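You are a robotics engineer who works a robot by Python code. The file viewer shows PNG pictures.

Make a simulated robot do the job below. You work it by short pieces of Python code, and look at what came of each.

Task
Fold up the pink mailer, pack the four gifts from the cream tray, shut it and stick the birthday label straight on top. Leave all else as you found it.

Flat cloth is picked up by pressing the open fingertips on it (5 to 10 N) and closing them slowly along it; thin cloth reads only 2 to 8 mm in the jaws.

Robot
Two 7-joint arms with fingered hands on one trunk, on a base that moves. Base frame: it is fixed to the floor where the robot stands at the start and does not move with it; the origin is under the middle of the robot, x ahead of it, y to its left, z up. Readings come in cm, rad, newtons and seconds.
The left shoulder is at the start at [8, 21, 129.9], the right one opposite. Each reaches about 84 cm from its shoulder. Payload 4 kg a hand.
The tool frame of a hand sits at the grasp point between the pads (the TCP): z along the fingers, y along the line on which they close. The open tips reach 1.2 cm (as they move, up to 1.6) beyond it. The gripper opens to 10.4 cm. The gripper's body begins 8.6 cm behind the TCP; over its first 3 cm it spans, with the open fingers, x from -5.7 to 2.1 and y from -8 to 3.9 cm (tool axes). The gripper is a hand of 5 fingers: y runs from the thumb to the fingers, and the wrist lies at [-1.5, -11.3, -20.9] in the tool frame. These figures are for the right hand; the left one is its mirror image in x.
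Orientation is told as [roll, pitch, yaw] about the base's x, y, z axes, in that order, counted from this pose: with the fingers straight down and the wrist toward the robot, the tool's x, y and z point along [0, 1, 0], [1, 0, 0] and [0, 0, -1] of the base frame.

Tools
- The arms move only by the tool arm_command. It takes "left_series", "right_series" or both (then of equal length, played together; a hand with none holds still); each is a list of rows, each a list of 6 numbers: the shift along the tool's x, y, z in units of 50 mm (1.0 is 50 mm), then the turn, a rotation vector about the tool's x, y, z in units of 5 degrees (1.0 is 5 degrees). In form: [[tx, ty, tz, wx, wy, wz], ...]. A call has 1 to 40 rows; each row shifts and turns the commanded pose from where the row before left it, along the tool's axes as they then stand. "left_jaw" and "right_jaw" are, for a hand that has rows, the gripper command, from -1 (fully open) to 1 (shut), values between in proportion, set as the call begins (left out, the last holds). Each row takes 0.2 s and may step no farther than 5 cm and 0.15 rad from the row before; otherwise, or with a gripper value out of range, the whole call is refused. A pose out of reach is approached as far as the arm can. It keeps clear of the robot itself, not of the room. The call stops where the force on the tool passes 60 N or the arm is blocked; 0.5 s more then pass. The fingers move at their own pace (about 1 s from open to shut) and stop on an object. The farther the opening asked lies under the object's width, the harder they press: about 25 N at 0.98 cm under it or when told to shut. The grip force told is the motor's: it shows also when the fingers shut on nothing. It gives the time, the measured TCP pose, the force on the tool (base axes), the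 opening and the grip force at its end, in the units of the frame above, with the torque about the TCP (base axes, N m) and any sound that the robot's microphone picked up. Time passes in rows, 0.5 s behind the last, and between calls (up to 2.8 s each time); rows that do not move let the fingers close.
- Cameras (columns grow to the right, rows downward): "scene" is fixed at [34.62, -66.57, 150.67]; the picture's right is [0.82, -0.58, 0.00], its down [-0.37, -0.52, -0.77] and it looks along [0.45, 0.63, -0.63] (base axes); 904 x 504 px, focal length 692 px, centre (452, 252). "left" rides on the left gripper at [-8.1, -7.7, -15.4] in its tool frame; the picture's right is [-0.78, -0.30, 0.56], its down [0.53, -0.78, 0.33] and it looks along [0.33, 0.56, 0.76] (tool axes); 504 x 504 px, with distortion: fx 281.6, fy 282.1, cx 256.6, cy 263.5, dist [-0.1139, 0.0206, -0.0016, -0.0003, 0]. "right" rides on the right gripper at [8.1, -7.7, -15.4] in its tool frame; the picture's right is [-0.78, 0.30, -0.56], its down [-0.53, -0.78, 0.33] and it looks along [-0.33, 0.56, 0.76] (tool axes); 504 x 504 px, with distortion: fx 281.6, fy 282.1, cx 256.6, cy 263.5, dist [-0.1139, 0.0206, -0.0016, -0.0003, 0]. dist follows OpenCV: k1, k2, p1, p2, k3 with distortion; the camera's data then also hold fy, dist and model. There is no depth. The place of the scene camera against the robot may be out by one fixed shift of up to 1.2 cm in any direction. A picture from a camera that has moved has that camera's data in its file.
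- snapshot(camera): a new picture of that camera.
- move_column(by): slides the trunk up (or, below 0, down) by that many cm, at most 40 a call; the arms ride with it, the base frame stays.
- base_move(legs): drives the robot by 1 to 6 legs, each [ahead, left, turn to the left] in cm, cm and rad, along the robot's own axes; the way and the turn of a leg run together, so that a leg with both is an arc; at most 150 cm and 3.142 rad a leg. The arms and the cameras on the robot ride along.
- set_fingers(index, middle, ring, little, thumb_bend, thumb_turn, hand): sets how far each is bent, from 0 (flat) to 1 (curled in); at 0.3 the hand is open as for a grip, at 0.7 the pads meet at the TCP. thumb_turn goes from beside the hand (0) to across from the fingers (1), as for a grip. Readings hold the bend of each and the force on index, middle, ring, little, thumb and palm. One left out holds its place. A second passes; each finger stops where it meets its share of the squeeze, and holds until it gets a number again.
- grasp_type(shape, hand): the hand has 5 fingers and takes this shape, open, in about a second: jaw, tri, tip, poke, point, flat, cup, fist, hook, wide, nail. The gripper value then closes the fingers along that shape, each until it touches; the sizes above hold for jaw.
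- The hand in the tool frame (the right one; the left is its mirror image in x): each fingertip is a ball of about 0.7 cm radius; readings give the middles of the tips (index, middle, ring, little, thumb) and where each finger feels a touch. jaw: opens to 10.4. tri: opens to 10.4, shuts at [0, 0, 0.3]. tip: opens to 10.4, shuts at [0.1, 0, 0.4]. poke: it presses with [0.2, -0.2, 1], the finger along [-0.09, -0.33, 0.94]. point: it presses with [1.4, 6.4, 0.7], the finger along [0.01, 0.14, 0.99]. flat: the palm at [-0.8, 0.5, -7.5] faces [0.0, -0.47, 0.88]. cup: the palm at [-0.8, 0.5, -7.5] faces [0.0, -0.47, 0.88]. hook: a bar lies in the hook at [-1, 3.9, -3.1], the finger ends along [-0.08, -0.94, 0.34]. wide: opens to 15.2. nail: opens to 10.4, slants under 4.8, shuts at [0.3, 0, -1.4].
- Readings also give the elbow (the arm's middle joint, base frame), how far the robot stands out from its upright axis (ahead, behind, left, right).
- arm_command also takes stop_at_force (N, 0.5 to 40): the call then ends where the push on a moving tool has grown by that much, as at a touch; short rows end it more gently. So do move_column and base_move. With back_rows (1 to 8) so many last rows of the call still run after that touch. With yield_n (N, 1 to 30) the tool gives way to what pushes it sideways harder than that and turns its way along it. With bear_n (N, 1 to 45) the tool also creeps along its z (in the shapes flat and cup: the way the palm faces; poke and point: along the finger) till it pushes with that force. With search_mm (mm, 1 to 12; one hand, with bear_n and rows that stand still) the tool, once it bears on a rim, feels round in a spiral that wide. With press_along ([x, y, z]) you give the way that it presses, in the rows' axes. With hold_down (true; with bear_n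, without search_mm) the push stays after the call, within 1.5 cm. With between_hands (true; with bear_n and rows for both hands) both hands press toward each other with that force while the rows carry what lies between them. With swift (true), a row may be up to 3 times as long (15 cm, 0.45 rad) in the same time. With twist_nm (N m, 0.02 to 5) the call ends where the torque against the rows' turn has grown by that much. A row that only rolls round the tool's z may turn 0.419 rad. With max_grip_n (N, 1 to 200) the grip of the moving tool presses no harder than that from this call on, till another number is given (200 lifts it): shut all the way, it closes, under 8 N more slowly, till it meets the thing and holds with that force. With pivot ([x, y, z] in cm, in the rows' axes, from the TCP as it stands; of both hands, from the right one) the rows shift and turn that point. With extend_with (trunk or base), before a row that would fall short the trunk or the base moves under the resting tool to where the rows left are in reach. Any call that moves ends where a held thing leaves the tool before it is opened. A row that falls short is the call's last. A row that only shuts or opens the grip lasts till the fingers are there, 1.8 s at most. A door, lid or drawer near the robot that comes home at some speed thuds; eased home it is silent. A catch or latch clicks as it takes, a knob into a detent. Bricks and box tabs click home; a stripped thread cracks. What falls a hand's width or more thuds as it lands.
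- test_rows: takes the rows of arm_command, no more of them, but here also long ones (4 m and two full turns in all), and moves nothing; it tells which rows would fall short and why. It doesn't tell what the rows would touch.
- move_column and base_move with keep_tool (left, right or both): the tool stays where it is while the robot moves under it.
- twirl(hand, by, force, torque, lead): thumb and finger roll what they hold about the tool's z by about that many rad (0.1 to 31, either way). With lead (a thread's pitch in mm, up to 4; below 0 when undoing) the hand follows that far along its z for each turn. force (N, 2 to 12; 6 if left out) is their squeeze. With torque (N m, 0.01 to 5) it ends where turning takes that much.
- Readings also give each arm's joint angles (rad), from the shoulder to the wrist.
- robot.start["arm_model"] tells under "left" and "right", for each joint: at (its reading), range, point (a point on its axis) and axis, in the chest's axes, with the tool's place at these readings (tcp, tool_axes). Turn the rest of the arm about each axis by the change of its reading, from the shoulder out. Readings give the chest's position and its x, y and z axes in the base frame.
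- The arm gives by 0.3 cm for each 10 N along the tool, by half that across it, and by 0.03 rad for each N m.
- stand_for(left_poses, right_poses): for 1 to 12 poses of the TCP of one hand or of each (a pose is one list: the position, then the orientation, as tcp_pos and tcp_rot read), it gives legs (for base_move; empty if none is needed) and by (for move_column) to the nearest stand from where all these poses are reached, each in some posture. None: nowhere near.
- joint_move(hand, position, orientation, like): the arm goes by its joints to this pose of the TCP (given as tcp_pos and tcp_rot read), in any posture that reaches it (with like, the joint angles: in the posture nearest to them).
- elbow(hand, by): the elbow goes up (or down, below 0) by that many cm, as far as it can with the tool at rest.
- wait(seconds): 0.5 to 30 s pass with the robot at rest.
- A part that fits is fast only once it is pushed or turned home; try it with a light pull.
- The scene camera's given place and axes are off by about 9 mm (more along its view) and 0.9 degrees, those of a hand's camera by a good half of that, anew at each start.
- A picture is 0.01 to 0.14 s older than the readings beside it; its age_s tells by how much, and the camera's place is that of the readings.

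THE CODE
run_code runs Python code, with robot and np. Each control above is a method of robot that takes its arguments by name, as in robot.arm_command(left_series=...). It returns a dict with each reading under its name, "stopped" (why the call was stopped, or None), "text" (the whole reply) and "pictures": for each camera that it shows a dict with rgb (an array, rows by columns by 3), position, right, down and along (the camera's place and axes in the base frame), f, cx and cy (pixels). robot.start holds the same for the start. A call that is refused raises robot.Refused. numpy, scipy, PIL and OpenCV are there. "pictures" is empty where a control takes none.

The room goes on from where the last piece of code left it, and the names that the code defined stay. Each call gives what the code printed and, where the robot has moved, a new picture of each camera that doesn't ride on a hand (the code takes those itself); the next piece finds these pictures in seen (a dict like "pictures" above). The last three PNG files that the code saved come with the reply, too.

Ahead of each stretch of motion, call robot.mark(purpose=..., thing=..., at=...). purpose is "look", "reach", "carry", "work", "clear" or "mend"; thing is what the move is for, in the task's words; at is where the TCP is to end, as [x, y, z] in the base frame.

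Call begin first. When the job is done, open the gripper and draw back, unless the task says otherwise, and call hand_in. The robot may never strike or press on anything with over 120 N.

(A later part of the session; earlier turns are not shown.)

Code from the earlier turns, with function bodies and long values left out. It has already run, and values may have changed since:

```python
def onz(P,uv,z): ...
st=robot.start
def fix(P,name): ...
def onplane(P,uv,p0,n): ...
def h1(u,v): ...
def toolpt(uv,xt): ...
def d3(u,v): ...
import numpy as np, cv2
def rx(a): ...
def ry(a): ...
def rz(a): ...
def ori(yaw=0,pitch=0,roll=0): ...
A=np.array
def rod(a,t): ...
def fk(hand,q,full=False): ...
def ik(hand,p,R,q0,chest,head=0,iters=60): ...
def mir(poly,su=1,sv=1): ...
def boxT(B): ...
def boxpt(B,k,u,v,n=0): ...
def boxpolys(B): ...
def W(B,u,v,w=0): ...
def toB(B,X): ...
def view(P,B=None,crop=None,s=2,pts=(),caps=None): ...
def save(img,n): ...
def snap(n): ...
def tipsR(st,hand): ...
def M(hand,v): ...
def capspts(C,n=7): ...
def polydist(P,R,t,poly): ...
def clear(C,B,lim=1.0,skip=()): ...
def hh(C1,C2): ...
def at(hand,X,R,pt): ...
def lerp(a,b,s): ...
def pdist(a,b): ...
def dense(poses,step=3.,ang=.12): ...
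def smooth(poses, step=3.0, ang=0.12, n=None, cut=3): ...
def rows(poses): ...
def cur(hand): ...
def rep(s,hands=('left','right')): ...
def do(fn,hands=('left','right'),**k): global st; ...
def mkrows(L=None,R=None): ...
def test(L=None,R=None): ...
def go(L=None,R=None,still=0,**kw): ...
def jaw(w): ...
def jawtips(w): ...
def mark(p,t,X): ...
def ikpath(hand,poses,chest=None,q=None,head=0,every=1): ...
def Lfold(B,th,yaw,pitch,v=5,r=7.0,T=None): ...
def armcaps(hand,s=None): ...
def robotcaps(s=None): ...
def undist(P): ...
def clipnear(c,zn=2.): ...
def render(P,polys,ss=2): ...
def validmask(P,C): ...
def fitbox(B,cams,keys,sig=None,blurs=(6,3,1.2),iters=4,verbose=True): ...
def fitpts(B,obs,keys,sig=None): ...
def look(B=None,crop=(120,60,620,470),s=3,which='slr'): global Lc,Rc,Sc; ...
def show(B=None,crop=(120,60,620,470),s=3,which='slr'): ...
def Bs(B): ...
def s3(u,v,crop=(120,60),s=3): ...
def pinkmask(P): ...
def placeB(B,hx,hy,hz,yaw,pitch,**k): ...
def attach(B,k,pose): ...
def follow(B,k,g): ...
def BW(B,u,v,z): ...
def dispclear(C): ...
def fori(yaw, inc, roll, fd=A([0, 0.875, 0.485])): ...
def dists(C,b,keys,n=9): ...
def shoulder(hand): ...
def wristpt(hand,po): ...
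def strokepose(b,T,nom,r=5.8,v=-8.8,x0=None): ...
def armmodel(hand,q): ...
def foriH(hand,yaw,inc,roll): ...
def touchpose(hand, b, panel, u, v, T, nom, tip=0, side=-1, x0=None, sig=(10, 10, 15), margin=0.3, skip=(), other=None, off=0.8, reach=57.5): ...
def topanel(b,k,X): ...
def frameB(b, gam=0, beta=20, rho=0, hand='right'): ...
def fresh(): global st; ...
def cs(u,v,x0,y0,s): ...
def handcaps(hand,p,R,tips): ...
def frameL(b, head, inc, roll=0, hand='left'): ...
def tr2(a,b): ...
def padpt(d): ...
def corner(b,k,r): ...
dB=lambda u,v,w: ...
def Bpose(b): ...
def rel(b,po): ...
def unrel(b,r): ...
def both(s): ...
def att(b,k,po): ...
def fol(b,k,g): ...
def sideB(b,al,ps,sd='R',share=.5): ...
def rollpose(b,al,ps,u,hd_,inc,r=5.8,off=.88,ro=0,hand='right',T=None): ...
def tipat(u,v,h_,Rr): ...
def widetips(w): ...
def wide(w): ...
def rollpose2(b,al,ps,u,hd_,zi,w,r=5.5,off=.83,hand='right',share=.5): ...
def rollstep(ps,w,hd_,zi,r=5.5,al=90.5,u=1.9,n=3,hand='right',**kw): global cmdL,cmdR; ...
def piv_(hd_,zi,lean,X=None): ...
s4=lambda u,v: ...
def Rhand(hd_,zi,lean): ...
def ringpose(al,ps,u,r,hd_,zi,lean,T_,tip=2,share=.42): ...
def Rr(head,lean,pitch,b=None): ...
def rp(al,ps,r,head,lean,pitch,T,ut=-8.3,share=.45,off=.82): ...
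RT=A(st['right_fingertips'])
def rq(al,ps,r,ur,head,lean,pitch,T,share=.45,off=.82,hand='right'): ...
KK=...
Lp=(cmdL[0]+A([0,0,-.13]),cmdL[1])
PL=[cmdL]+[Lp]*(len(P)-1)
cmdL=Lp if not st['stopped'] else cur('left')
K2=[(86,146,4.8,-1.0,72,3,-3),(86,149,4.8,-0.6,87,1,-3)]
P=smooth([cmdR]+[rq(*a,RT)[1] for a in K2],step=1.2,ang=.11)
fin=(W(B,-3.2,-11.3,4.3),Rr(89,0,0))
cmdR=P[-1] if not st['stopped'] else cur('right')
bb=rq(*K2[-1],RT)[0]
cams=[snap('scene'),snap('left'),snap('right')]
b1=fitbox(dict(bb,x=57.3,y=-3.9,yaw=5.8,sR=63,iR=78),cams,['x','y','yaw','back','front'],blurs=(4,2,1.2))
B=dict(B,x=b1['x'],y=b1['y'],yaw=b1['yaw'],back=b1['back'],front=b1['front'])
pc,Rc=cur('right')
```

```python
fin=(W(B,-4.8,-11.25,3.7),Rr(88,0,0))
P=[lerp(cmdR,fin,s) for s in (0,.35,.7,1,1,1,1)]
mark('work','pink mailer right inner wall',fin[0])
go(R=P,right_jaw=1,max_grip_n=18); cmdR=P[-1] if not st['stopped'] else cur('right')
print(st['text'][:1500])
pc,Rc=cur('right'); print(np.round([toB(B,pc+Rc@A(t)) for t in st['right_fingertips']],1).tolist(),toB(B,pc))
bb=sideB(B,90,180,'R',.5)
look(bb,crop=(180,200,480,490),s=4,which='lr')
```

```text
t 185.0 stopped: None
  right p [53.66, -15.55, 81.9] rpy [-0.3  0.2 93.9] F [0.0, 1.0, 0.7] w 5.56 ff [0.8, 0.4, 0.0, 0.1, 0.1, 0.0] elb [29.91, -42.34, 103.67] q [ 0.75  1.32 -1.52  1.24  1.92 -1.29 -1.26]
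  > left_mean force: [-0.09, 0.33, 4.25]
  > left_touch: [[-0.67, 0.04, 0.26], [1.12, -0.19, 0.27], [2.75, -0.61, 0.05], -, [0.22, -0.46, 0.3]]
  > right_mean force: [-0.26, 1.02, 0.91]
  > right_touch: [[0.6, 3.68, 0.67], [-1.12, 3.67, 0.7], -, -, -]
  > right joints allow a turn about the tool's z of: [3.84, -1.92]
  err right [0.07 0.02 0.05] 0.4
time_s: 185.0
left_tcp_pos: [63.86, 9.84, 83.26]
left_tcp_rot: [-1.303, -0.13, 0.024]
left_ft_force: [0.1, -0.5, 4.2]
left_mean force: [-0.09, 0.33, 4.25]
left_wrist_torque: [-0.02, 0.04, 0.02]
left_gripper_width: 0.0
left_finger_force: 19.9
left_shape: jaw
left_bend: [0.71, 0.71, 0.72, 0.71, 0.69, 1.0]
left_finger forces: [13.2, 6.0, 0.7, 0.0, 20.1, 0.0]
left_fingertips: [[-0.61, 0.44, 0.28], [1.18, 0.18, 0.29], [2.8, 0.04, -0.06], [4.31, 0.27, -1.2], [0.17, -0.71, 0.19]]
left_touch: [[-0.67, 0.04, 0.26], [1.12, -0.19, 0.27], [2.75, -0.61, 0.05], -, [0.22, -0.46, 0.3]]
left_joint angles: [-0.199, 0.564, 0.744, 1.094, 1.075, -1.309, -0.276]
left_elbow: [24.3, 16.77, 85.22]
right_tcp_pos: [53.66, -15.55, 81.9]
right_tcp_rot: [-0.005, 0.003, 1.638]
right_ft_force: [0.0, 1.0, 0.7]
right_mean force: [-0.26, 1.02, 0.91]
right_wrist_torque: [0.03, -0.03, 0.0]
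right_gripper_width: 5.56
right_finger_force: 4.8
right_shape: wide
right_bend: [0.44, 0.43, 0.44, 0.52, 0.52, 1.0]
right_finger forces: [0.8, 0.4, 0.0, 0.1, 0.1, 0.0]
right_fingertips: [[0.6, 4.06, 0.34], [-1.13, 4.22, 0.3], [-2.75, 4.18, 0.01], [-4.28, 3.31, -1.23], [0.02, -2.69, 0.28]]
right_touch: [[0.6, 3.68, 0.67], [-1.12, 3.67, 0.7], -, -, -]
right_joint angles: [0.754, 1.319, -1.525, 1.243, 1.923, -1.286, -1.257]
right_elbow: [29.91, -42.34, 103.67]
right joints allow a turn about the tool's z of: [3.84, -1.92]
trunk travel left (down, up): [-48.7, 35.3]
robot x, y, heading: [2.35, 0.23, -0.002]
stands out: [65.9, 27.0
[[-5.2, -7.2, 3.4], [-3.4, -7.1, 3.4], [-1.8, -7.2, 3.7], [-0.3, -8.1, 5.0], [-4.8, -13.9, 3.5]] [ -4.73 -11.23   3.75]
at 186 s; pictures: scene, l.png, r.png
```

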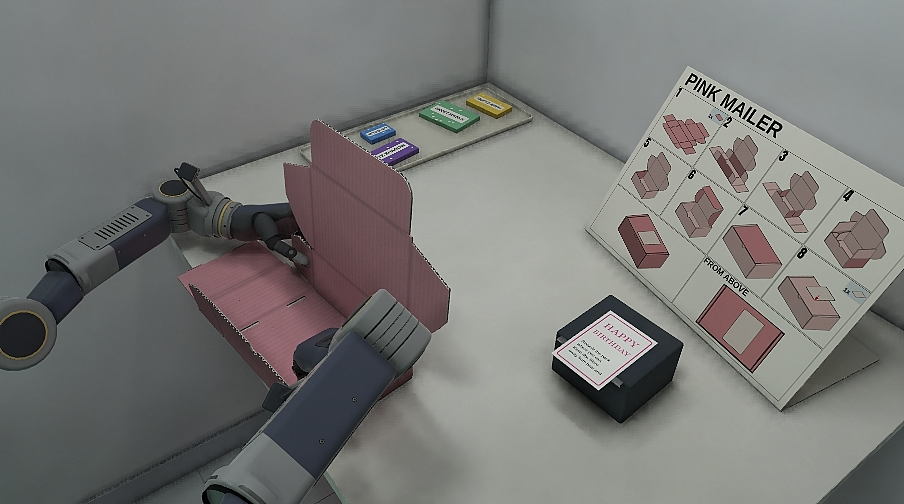

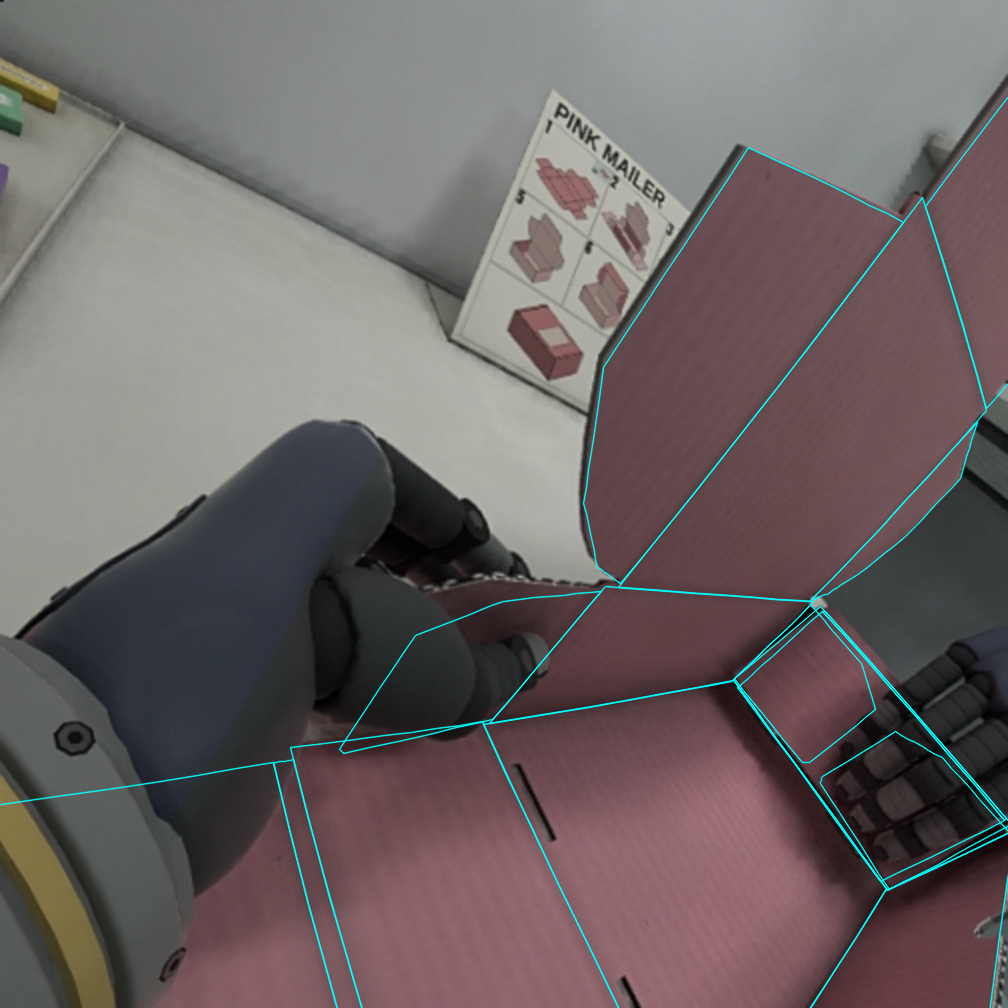

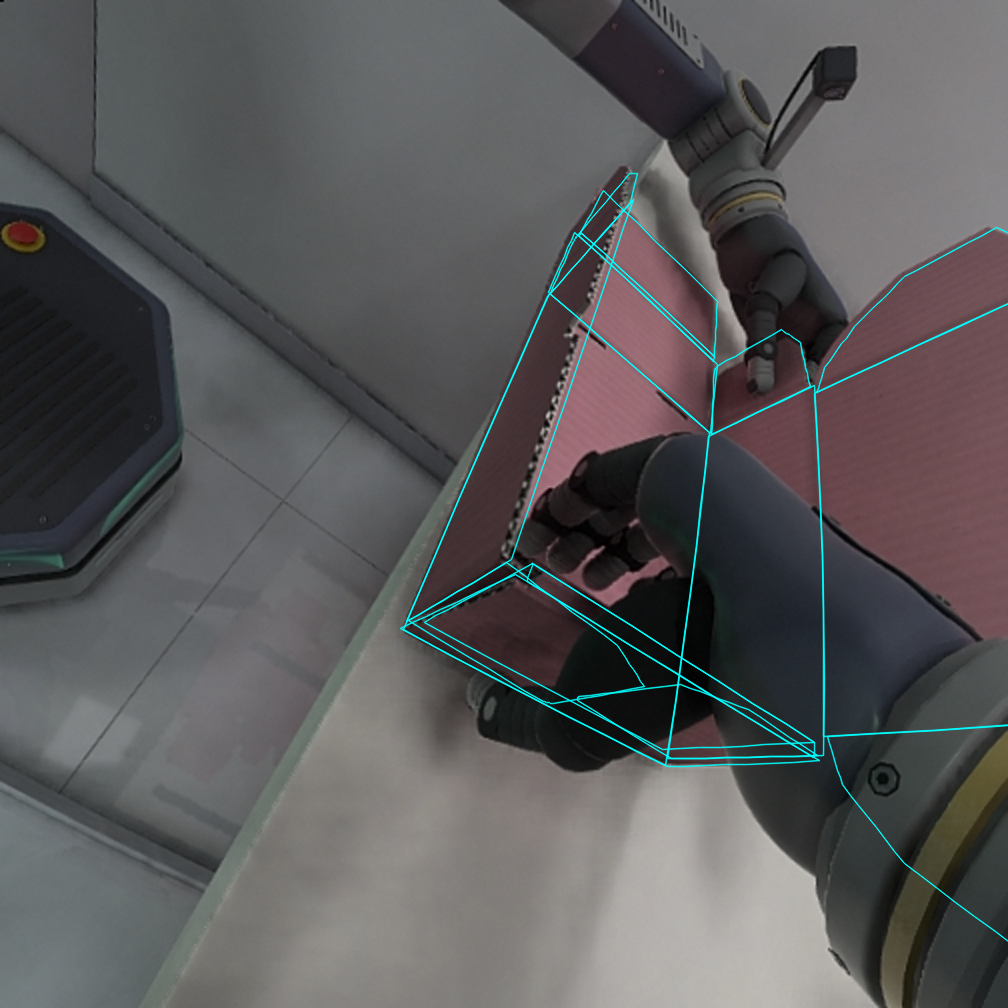

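```python
go(R=[cmdR]*8,right_jaw=1)
def rinfo(hand='right'):
    pc,Rc=cur(hand); print(hand,'tips',st[hand+'_fingertips'],'ff',st[hand+'_finger forces'],'grip',st[hand+'_finger_force'])
    print('  box',np.round([toB(B,pc+Rc@A(t)) for t in st[hand+'_fingertips']],1).tolist(),np.round(toB(B,pc),2))
rinfo()
print([l for l in st['text'].split('\n') if 'sound' in l or 'click' in l])
```

```text
t 188.8 stopped: None
  right p [53.62, -15.7, 81.93] rpy [-0.2  0.3 93.9] F [-1.4, -4.7, -0.4] w 2.76 ff [5.0, 0.9, 0.0, 0.0, 10.6, 0.0] elb [29.96, -42.31, 103.64] q [ 0.76  1.32 -1.53  1.24  1.92 -1.29 -1.26]
  > left_mean force: [0.17, 0.9, 4.71]
  > left_touch: [[-0.33, 0.06, 0.36], [1.03, -0.15, 0.26], [2.76, -0.56, 0.05], -, [0.25, -0.34, 0.35]]
  > right_mean force: [-0.91, -1.8, 0.12]
  > right_touch: [[0.62, 1.64, 0.46], [-1.11, 1.81, 0.43], -, -, [0.21, -0.17, 0.07]]
  > right joints allow a turn about the tool's z of: [3.84, -1.92]
  err right [ 0.03 -0.13  0.08] 0.4
right tips [[0.71, 2.22, 0.27], [-1.12, 2.35, 0.27], [-2.73, 3.19, -0.05], [-4.15, 3.86, -1.15], [0.04, -0.65, 0.02]] ff [5.0, 0.9, 0.0, 0.0, 10.6, 0.0] grip 17.8
  box [[-5.4, -9.1, 3.5], [-3.6, -9.1, 3.5], [-1.9, -8.3, 3.8], [-0.5, -7.7, 4.9], [-4.8, -12.0, 3.8]] [ -4.78 -11.38   3.78]
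[]
at 189 s; pictures: scene
```

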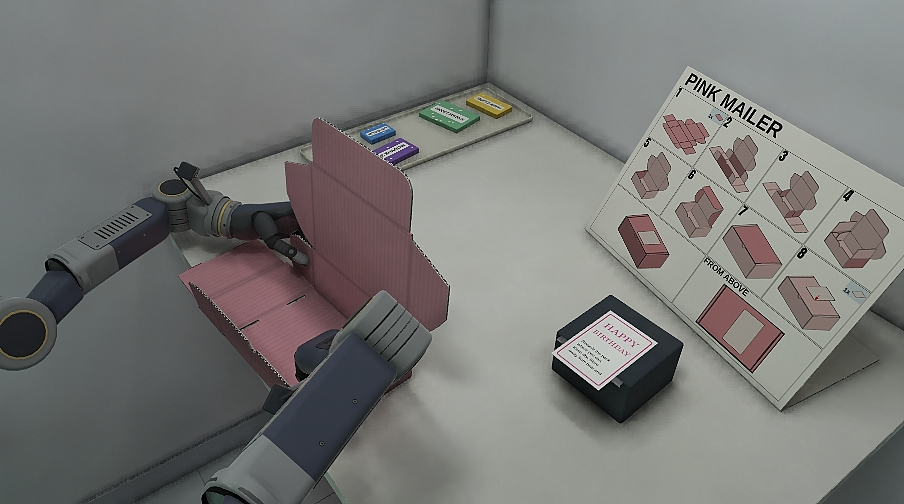

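```python
L_=snap('left'); R_=snap('right')
from PIL import Image
import cv2
def zoom(P,crop,s,B_=None,name='z',gain=1.6):
    Q=dict(P); Q['rgb']=np.clip(P['rgb'].astype(float)*gain,0,255).astype(np.uint8)
    save(view(Q,B_,crop=crop,s=s),name)
zoom(L_,(340,270,504,470),6,None,'l.png',2)
zoom(R_,(170,200,400,420),5,None,'r.png',2)
```

```text
at 189 s; pictures: l.png, r.png
```

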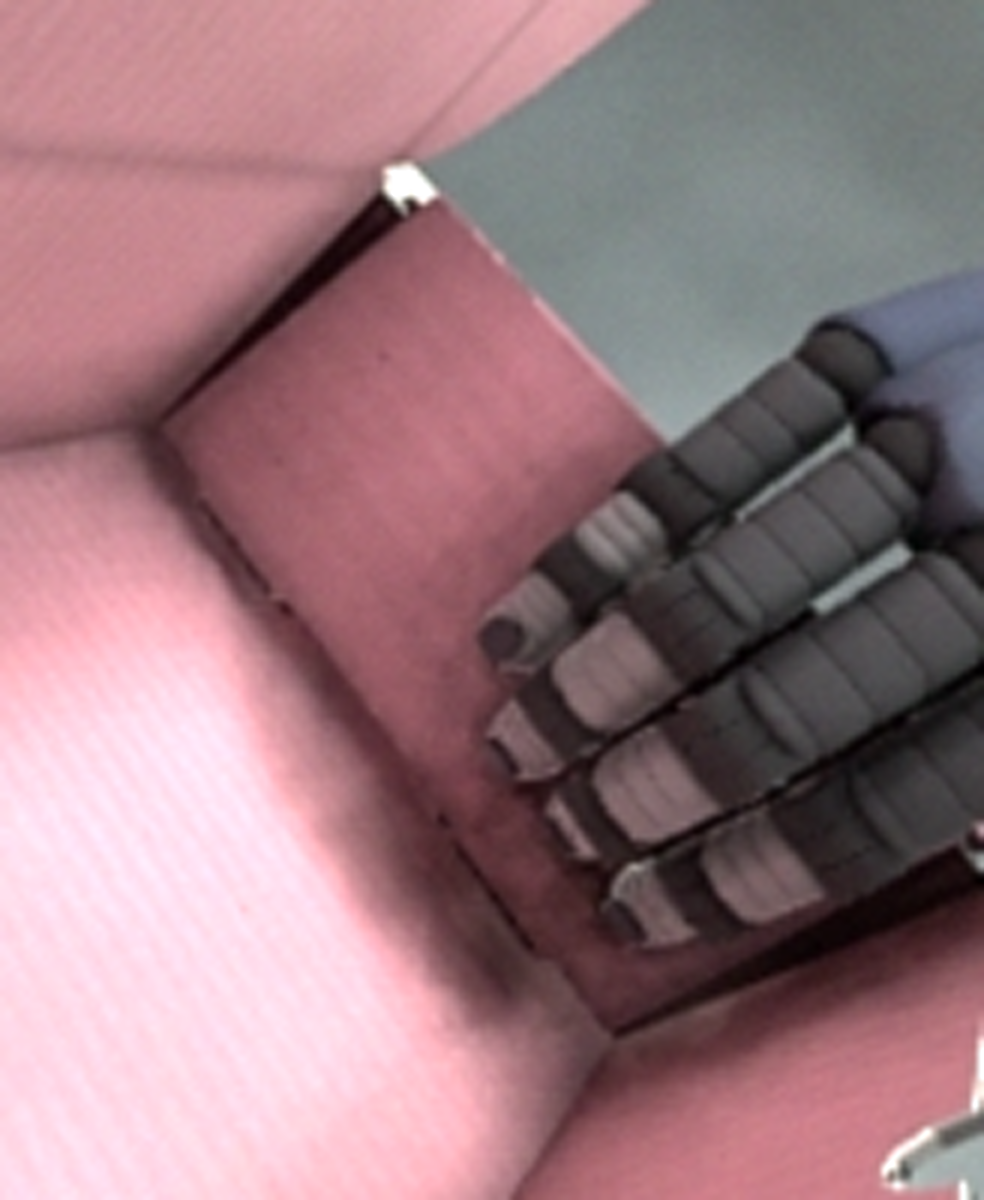

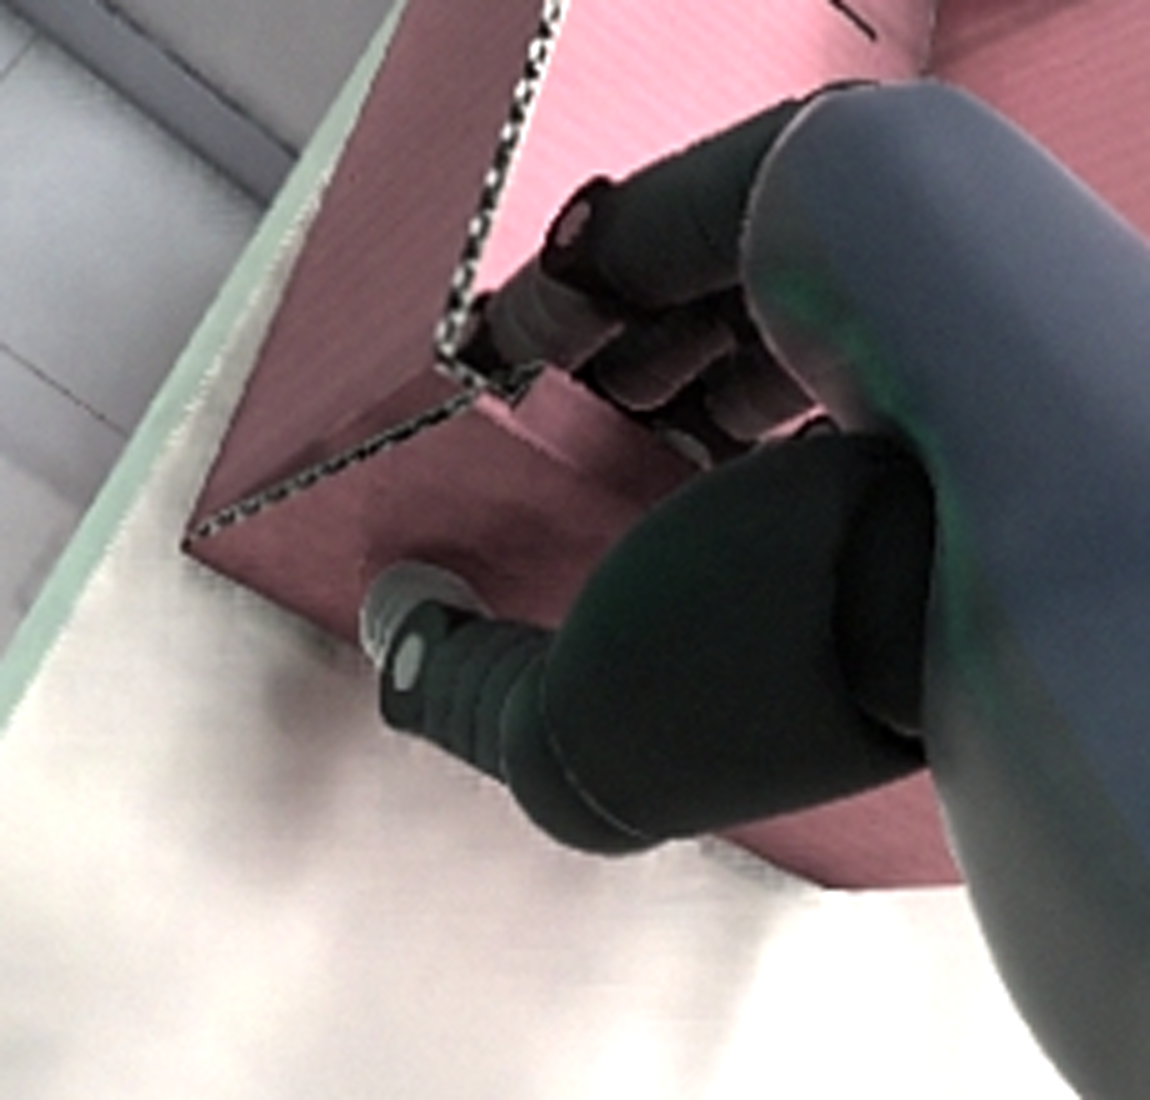

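```python
do(robot.wait,seconds=0.5); rinfo()
print([l for l in st['text'].split('\n') if 'sound' in l or 'click' in l])
L_=snap('left'); R_=snap('right'); S_=snap('scene')
b1=fitbox(sideB(B,90,176),[S_,L_,R_],['x','y','yaw','back','front','oR'],blurs=(2,1.2))
zoom(L_,(340,270,504,470),6,b1,'l.png',2)
zoom(R_,(170,200,400,420),5,b1,'r.png',2)
for uv in [(165,425),(610,1030),(205,505),(280,605),(450,845),(540,955)]:
    X=onz(L_,(340+uv[0]/6,270+uv[1]/6),78.3); print(uv,np.round(toB(b1,X),2))
```

```text
Traceback (most recent call last):
  File "code122", line 1, in <module>
    do(robot.wait,seconds=0.5); rinfo()
    ~~^^^^^^^^^^^^^^^^^^^^^^^^
TypeError: attribute name must be string, not 'function'
at 189 s; pictures: none, as the robot has not moved
```

```python
do('wait',seconds=0.5); rinfo()
print([l for l in st['text'].split('\n') if 'sound' in l or 'click' in l])
L_=snap('left'); R_=snap('right'); S_=snap('scene')
b1=fitbox(sideB(B,90,176),[S_,L_,R_],['x','y','yaw','back','front','oR'],blurs=(2,1.2))
zoom(L_,(340,270,504,470),6,b1,'l.png',2)
zoom(R_,(170,200,400,420),5,b1,'r.png',2)
for uv in [(165,425),(610,1030),(205,505),(280,605),(450,845),(540,955)]:
    X=onz(L_,(340+uv[0]/6,270+uv[1]/6),78.3); print(uv,np.round(toB(b1,X),2))
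```

```text
t 189.4 stopped: None
  left p [63.83, 10.02, 83.14] rpy [-74.6  -7.6   1.4] F [0.8, 2.5, 6.1] w 0.0 ff [12.9, 5.7, 0.9, 0.0, 19.2, 0.0] elb [24.6, 16.77, 85.03] q [-0.2   0.56  0.74  1.09  1.08 -1.31 -0.28]
  right p [53.62, -15.72, 81.91] rpy [-0.2  0.3 93.9] F [-2.0, -5.2, -0.4] w 2.54 ff [5.5, 1.9, 0.0, 0.1, 12.2, 0.1] elb [29.96, -42.31, 103.64] q [ 0.76  1.32 -1.53  1.24  1.92 -1.29 -1.26]
  > left_mean force: [0.81, 2.46, 5.7]
  > left_touch: [[-0.38, 0.09, 0.34], [1.08, -0.23, 0.22], [2.72, -0.57, -0.03], -, [0.27, -0.38, 0.29]]
  > right_mean force: [-1.53, -4.57, 0.22]
  > right_touch: [[0.47, 1.56, 0.36], [-1.15, 1.68, 0.38], -, -, [0.27, -0.2, 0.15]]
right tips [[0.56, 2.06, 0.3], [-1.01, 2.3, 0.31], [-2.71, 2.69, 0.04], [-4.22, 3.84, -1.2], [0.04, -0.65, 0.02]] ff [5.5, 1.9, 0.0, 0.1, 12.2, 0.1] grip 18.4
  box [[-5.3, -9.3, 3.4], [-3.7, -9.1, 3.4], [-2.0, -8.8, 3.7], [-0.4, -7.7, 5.0], [-4.8, -12.0, 3.7]] [ -4.79 -11.4    3.76]
[]
fit {'x': (57.48, 0.03), 'y': (-3.57, 0.03), 'yaw': (6.28, 0.09), 'back': (86.16, 0.1), 'front': (85.62, 0.44), 'oR': (79.46, 11.84)} res 724.6
(165, 425) [  7.04 -11.83   0.15]
(610, 1030) [ -7.38 -11.68   0.15]
(205, 505) [  5.   -10.91   0.15]
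(280, 605) [  2.45 -10.95   0.15]
(450, 845) [ -3.08 -10.68   0.15]
(540, 955) [ -5.59 -11.07   0.15]
at 189 s; pictures: scene, l.png, r.png
```

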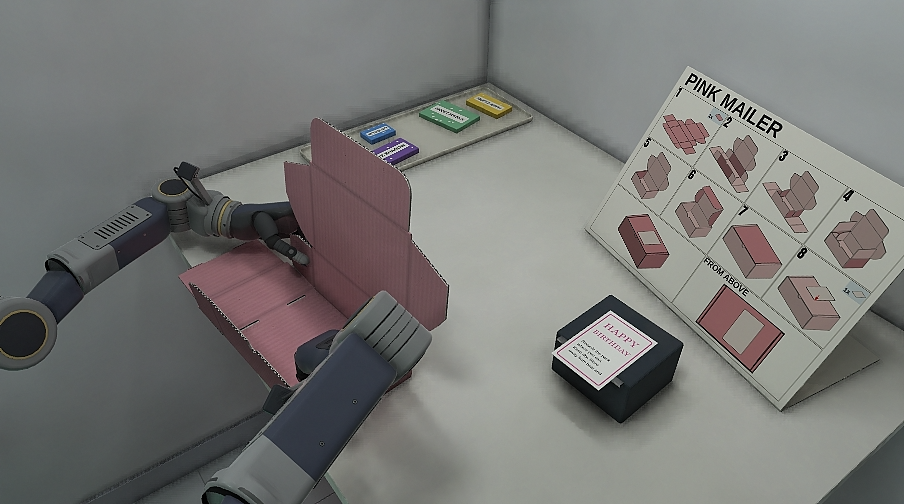

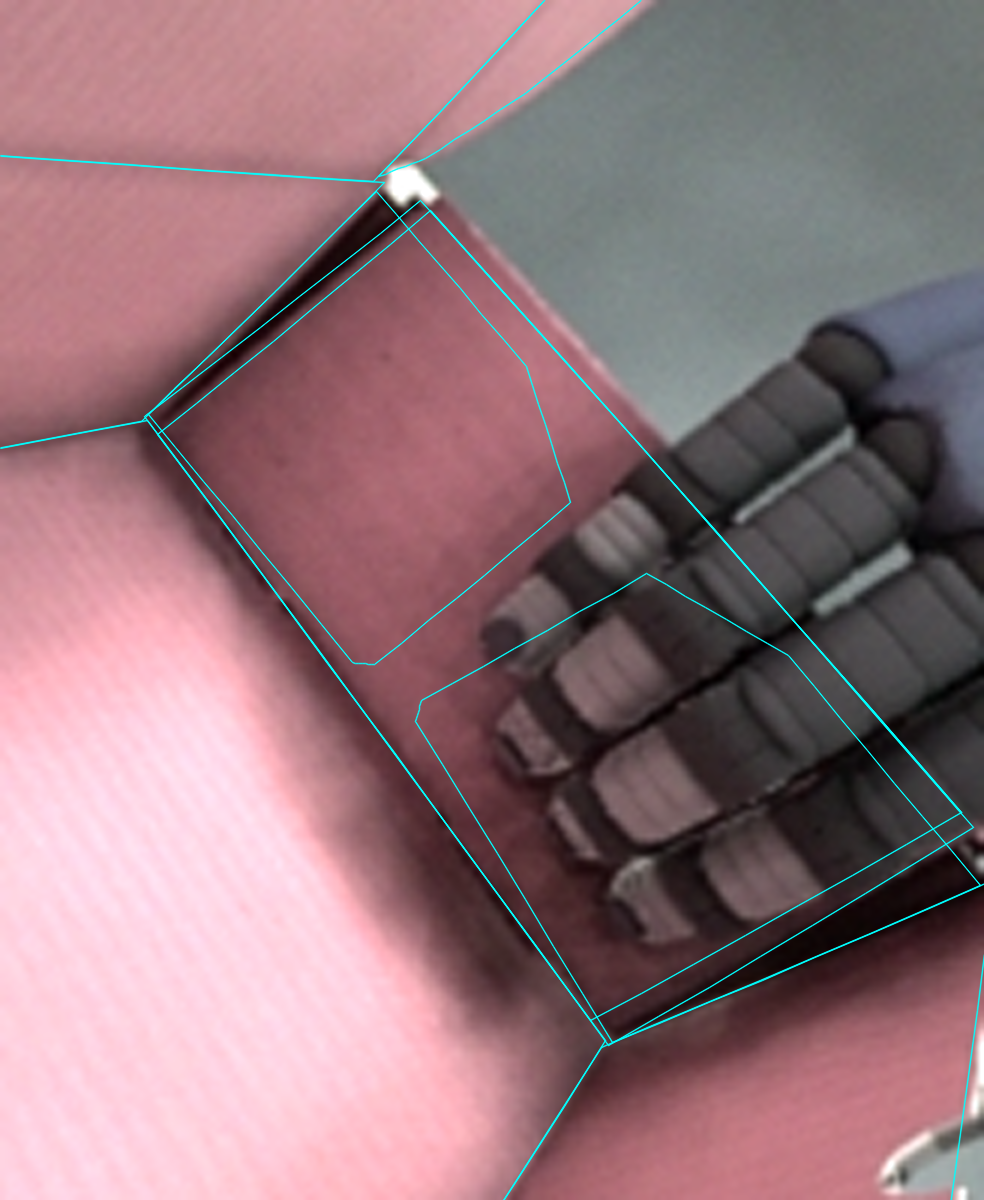

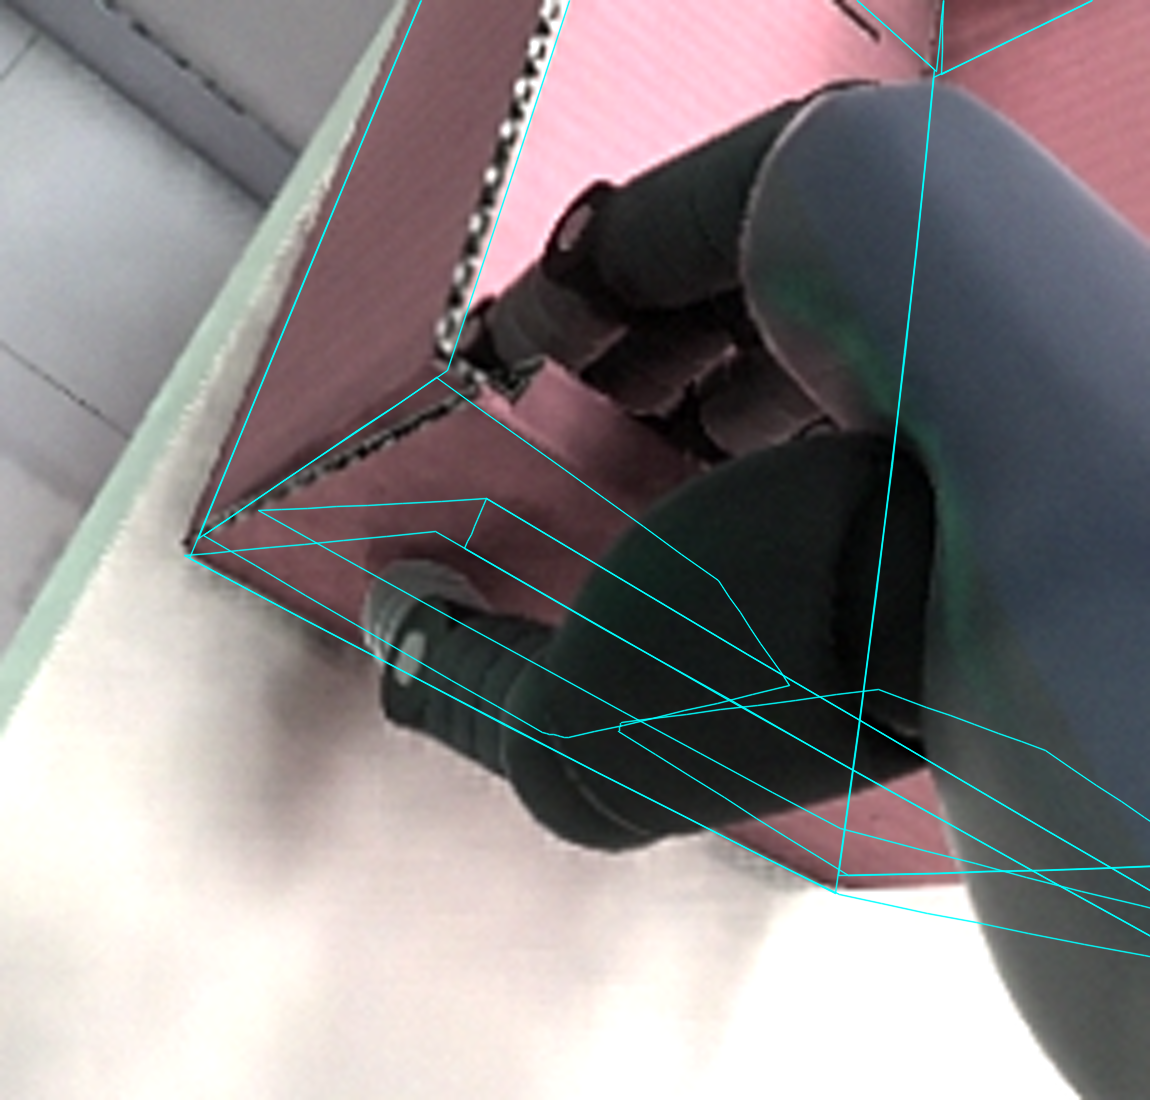

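```python
B=dict(B,x=b1['x'],y=b1['y'],yaw=b1['yaw'],back=b1['back'],front=b1['front'])
p1=(cmdR[0]+dB(0,-.25,-.2),cmdR[1]); p2=(cmdR[0]+dB(0,-.3,-1.0),cmdR[1])
P=[cmdR,p1]+[lerp(p1,p2,s) for s in (.25,.5,.75,1,1)]
mark('work','pink mailer right tabs',p2[0])
go(R=P); cmdR=p2 if not st['stopped'] else cur('right'); rinfo()
snd=lambda: print([l for l in st['text'].split('\n') if 'sound' in l.lower() or 'click' in l.lower()])
snd()
L_=snap('left'); R_=snap('right')
zoom(L_,(340,270,504,470),6,None,'l.png',2)
zoom(R_,(170,200,400,420),5,None,'r.png',2)
```

```text
t 190.8 stopped: None
  right p [53.63, -16.01, 81.2] rpy [-0.4 -0.2 93.8] F [-1.2, -3.4, 9.0] w 2.33 ff [6.8, 1.8, 1.1, 0.1, 12.4, 0.0] elb [29.73, -42.73, 103.47] q [ 0.76  1.3  -1.53  1.23  1.92 -1.29 -1.27]
  > left_touch: [[-0.3, 0.06, 0.32], [1.17, -0.18, 0.26], [2.71, -0.57, -0.02], -, [0.27, -0.43, 0.28]]
  > right_touch: [[0.51, 1.38, 0.36], [-1.15, 1.5, 0.22], [-2.72, 1.53, -0.01], -, [-0.06, -0.03, -0.02]]
  > right joints allow a turn about the tool's z of: [3.84, -1.92]
  err right [ 0.01 -0.14  0.35] 0.5
right tips [[0.59, 1.91, 0.34], [-1.1, 1.93, 0.17], [-2.7, 2.07, -0.1], [-4.22, 3.84, -1.2], [-0.04, -0.5, 0.03]] ff [6.8, 1.8, 1.1, 0.1, 12.4, 0.0] grip 17.9
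  box [[-5.7, -10.0, 2.7], [-4.0, -10.1, 2.9], [-2.4, -10.0, 3.2], [-0.8, -8.3, 4.3], [-5.2, -12.4, 3.0]] [ -5.18 -11.94   3.05]
[]
at 191 s; pictures: scene, l.png, r.png
```

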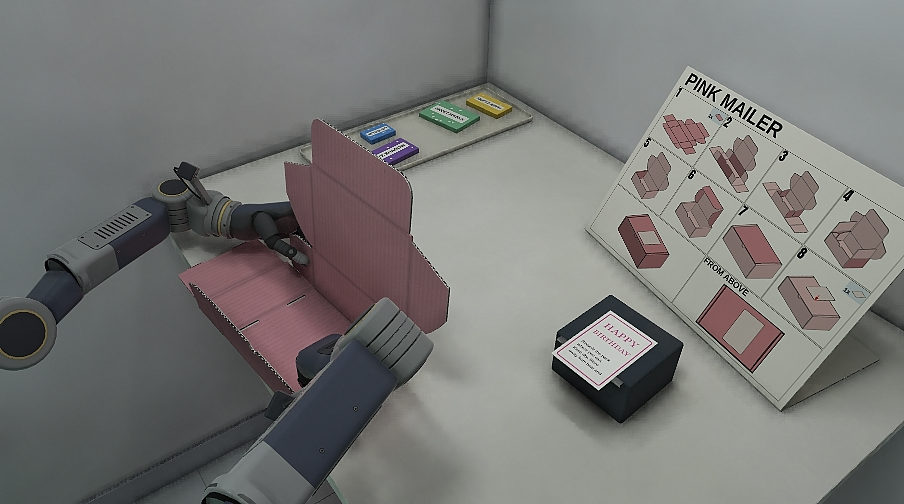

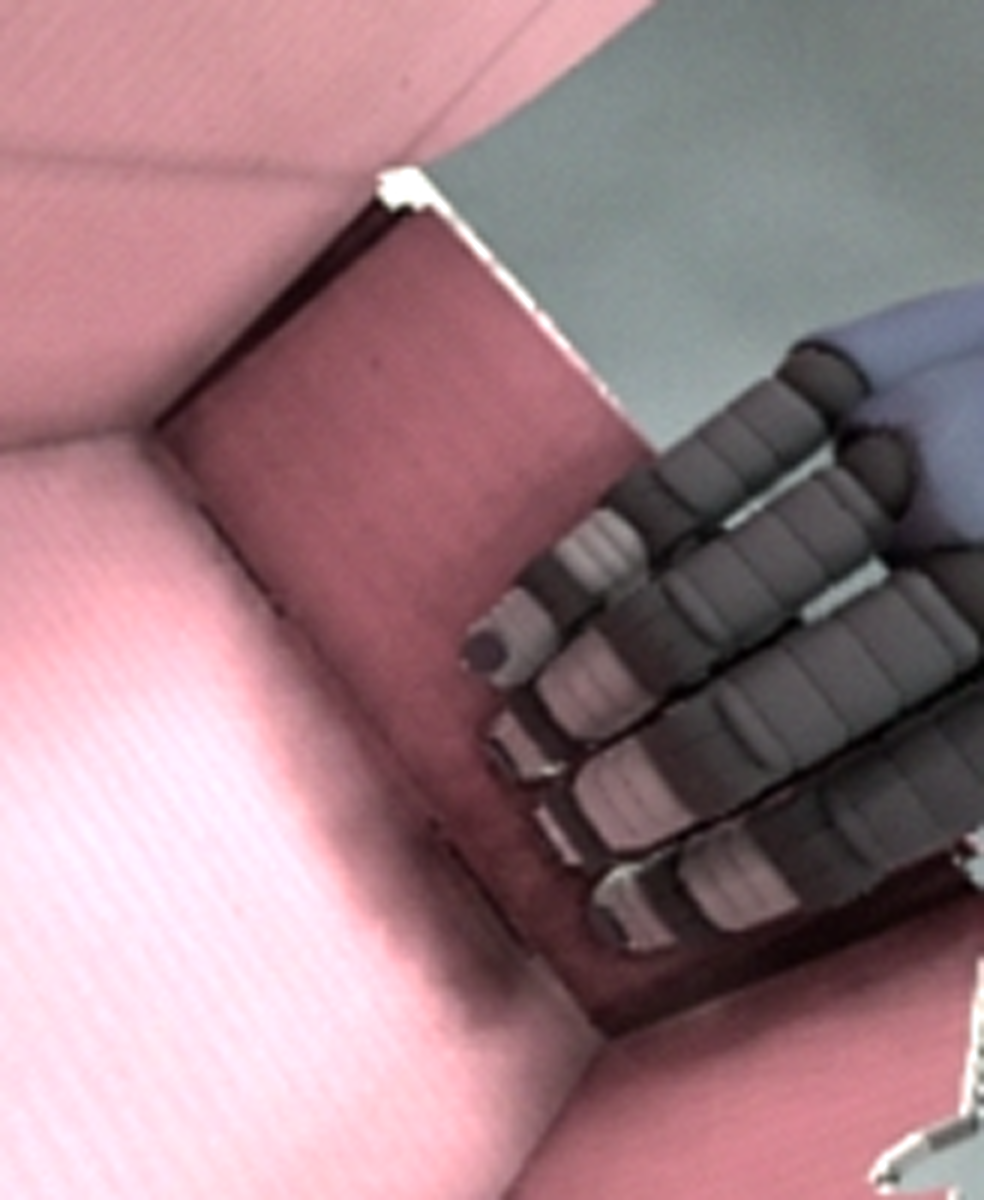

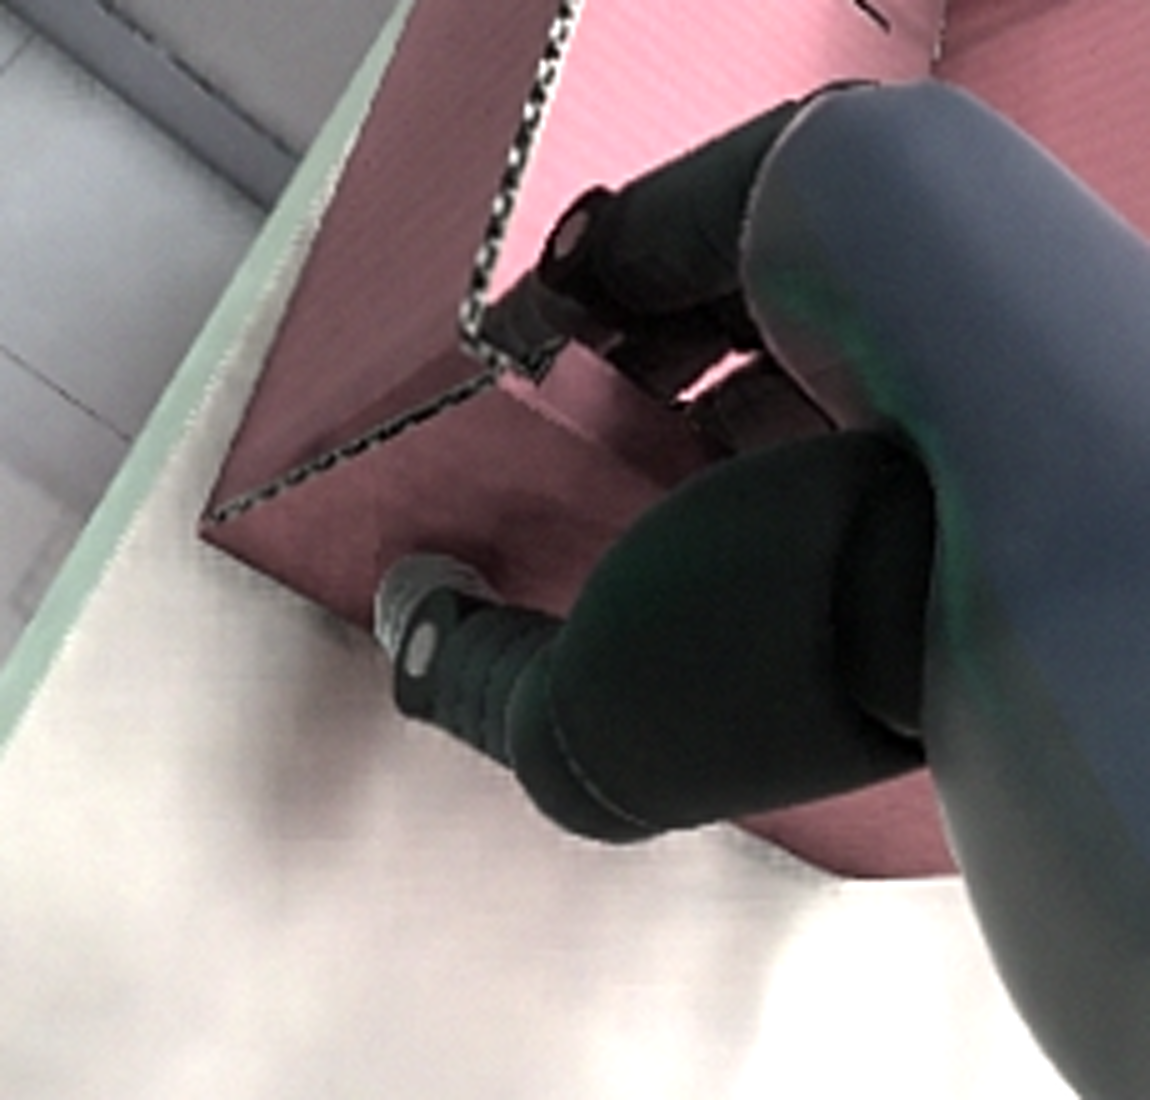

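```python
p2=(cmdR[0]+dB(0,-.1,-.7),cmdR[1])
P=[cmdR,cmdR,cmdR]+[lerp(cmdR,p2,s) for s in (.25,.5,.75,1,1,1)]
mark('work','pink mailer right tabs',p2[0])
go(R=P,right_jaw=1,max_grip_n=32); cmdR=p2 if not st['stopped'] else cur('right'); rinfo(); snd()
print([k for k in st if 'sound' in k], st['left_ft_force'])
L_=snap('left'); R_=snap('right')
zoom(L_,(340,270,504,470),6,None,'l.png',2)
zoom(R_,(170,200,400,420),5,None,'r.png',2)
```

```text
t 192.9 stopped: None
  right p [53.7, -16.1, 80.93] rpy [-0.6 -0.2 93.9] F [-0.8, -6.5, 14.9] w 2.01 ff [10.9, 1.8, 2.7, 0.1, 21.9, 0.1] elb [29.43, -42.4, 103.01] q [ 0.76  1.29 -1.52  1.23  1.91 -1.29 -1.29]
  > left_mean force: [1.9, 2.55, 2.85]
  > left_touch: [[-0.7, 0.24, 0.39], [0.89, -0.17, 0.3], [2.61, -0.47, -0.06], -, [0.22, -0.3, 0.32]]
  > right_mean force: [-1.03, -7.17, 16.31]
  > right_touch: [[0.57, 1.15, 0.18], [-1.07, 1.21, 0.17], [-2.79, 1.29, -0.1], -, [0.04, 0.19, -0.14]]
  > right joints allow a turn about the tool's z of: [3.84, -1.92]
  err right [ 0.07 -0.13  0.78] 0.6
right tips [[0.61, 1.63, 0.21], [-1.08, 1.78, 0.15], [-2.66, 1.73, -0.06], [-4.23, 3.54, -1.19], [0.12, -0.2, -0.13]] ff [10.9, 1.8, 2.7, 0.1, 21.9, 0.1] grip 25.0
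  box [[-5.7, -10.4, 2.6], [-4.0, -10.3, 2.6], [-2.4, -10.4, 2.9], [-0.8, -8.7, 4.0], [-5.3, -12.2, 2.9]] [ -5.12 -12.04   2.78]
[]
[] [1.9, 3.2, 2.5]
at 193 s; pictures: scene, l.png, r.png
```

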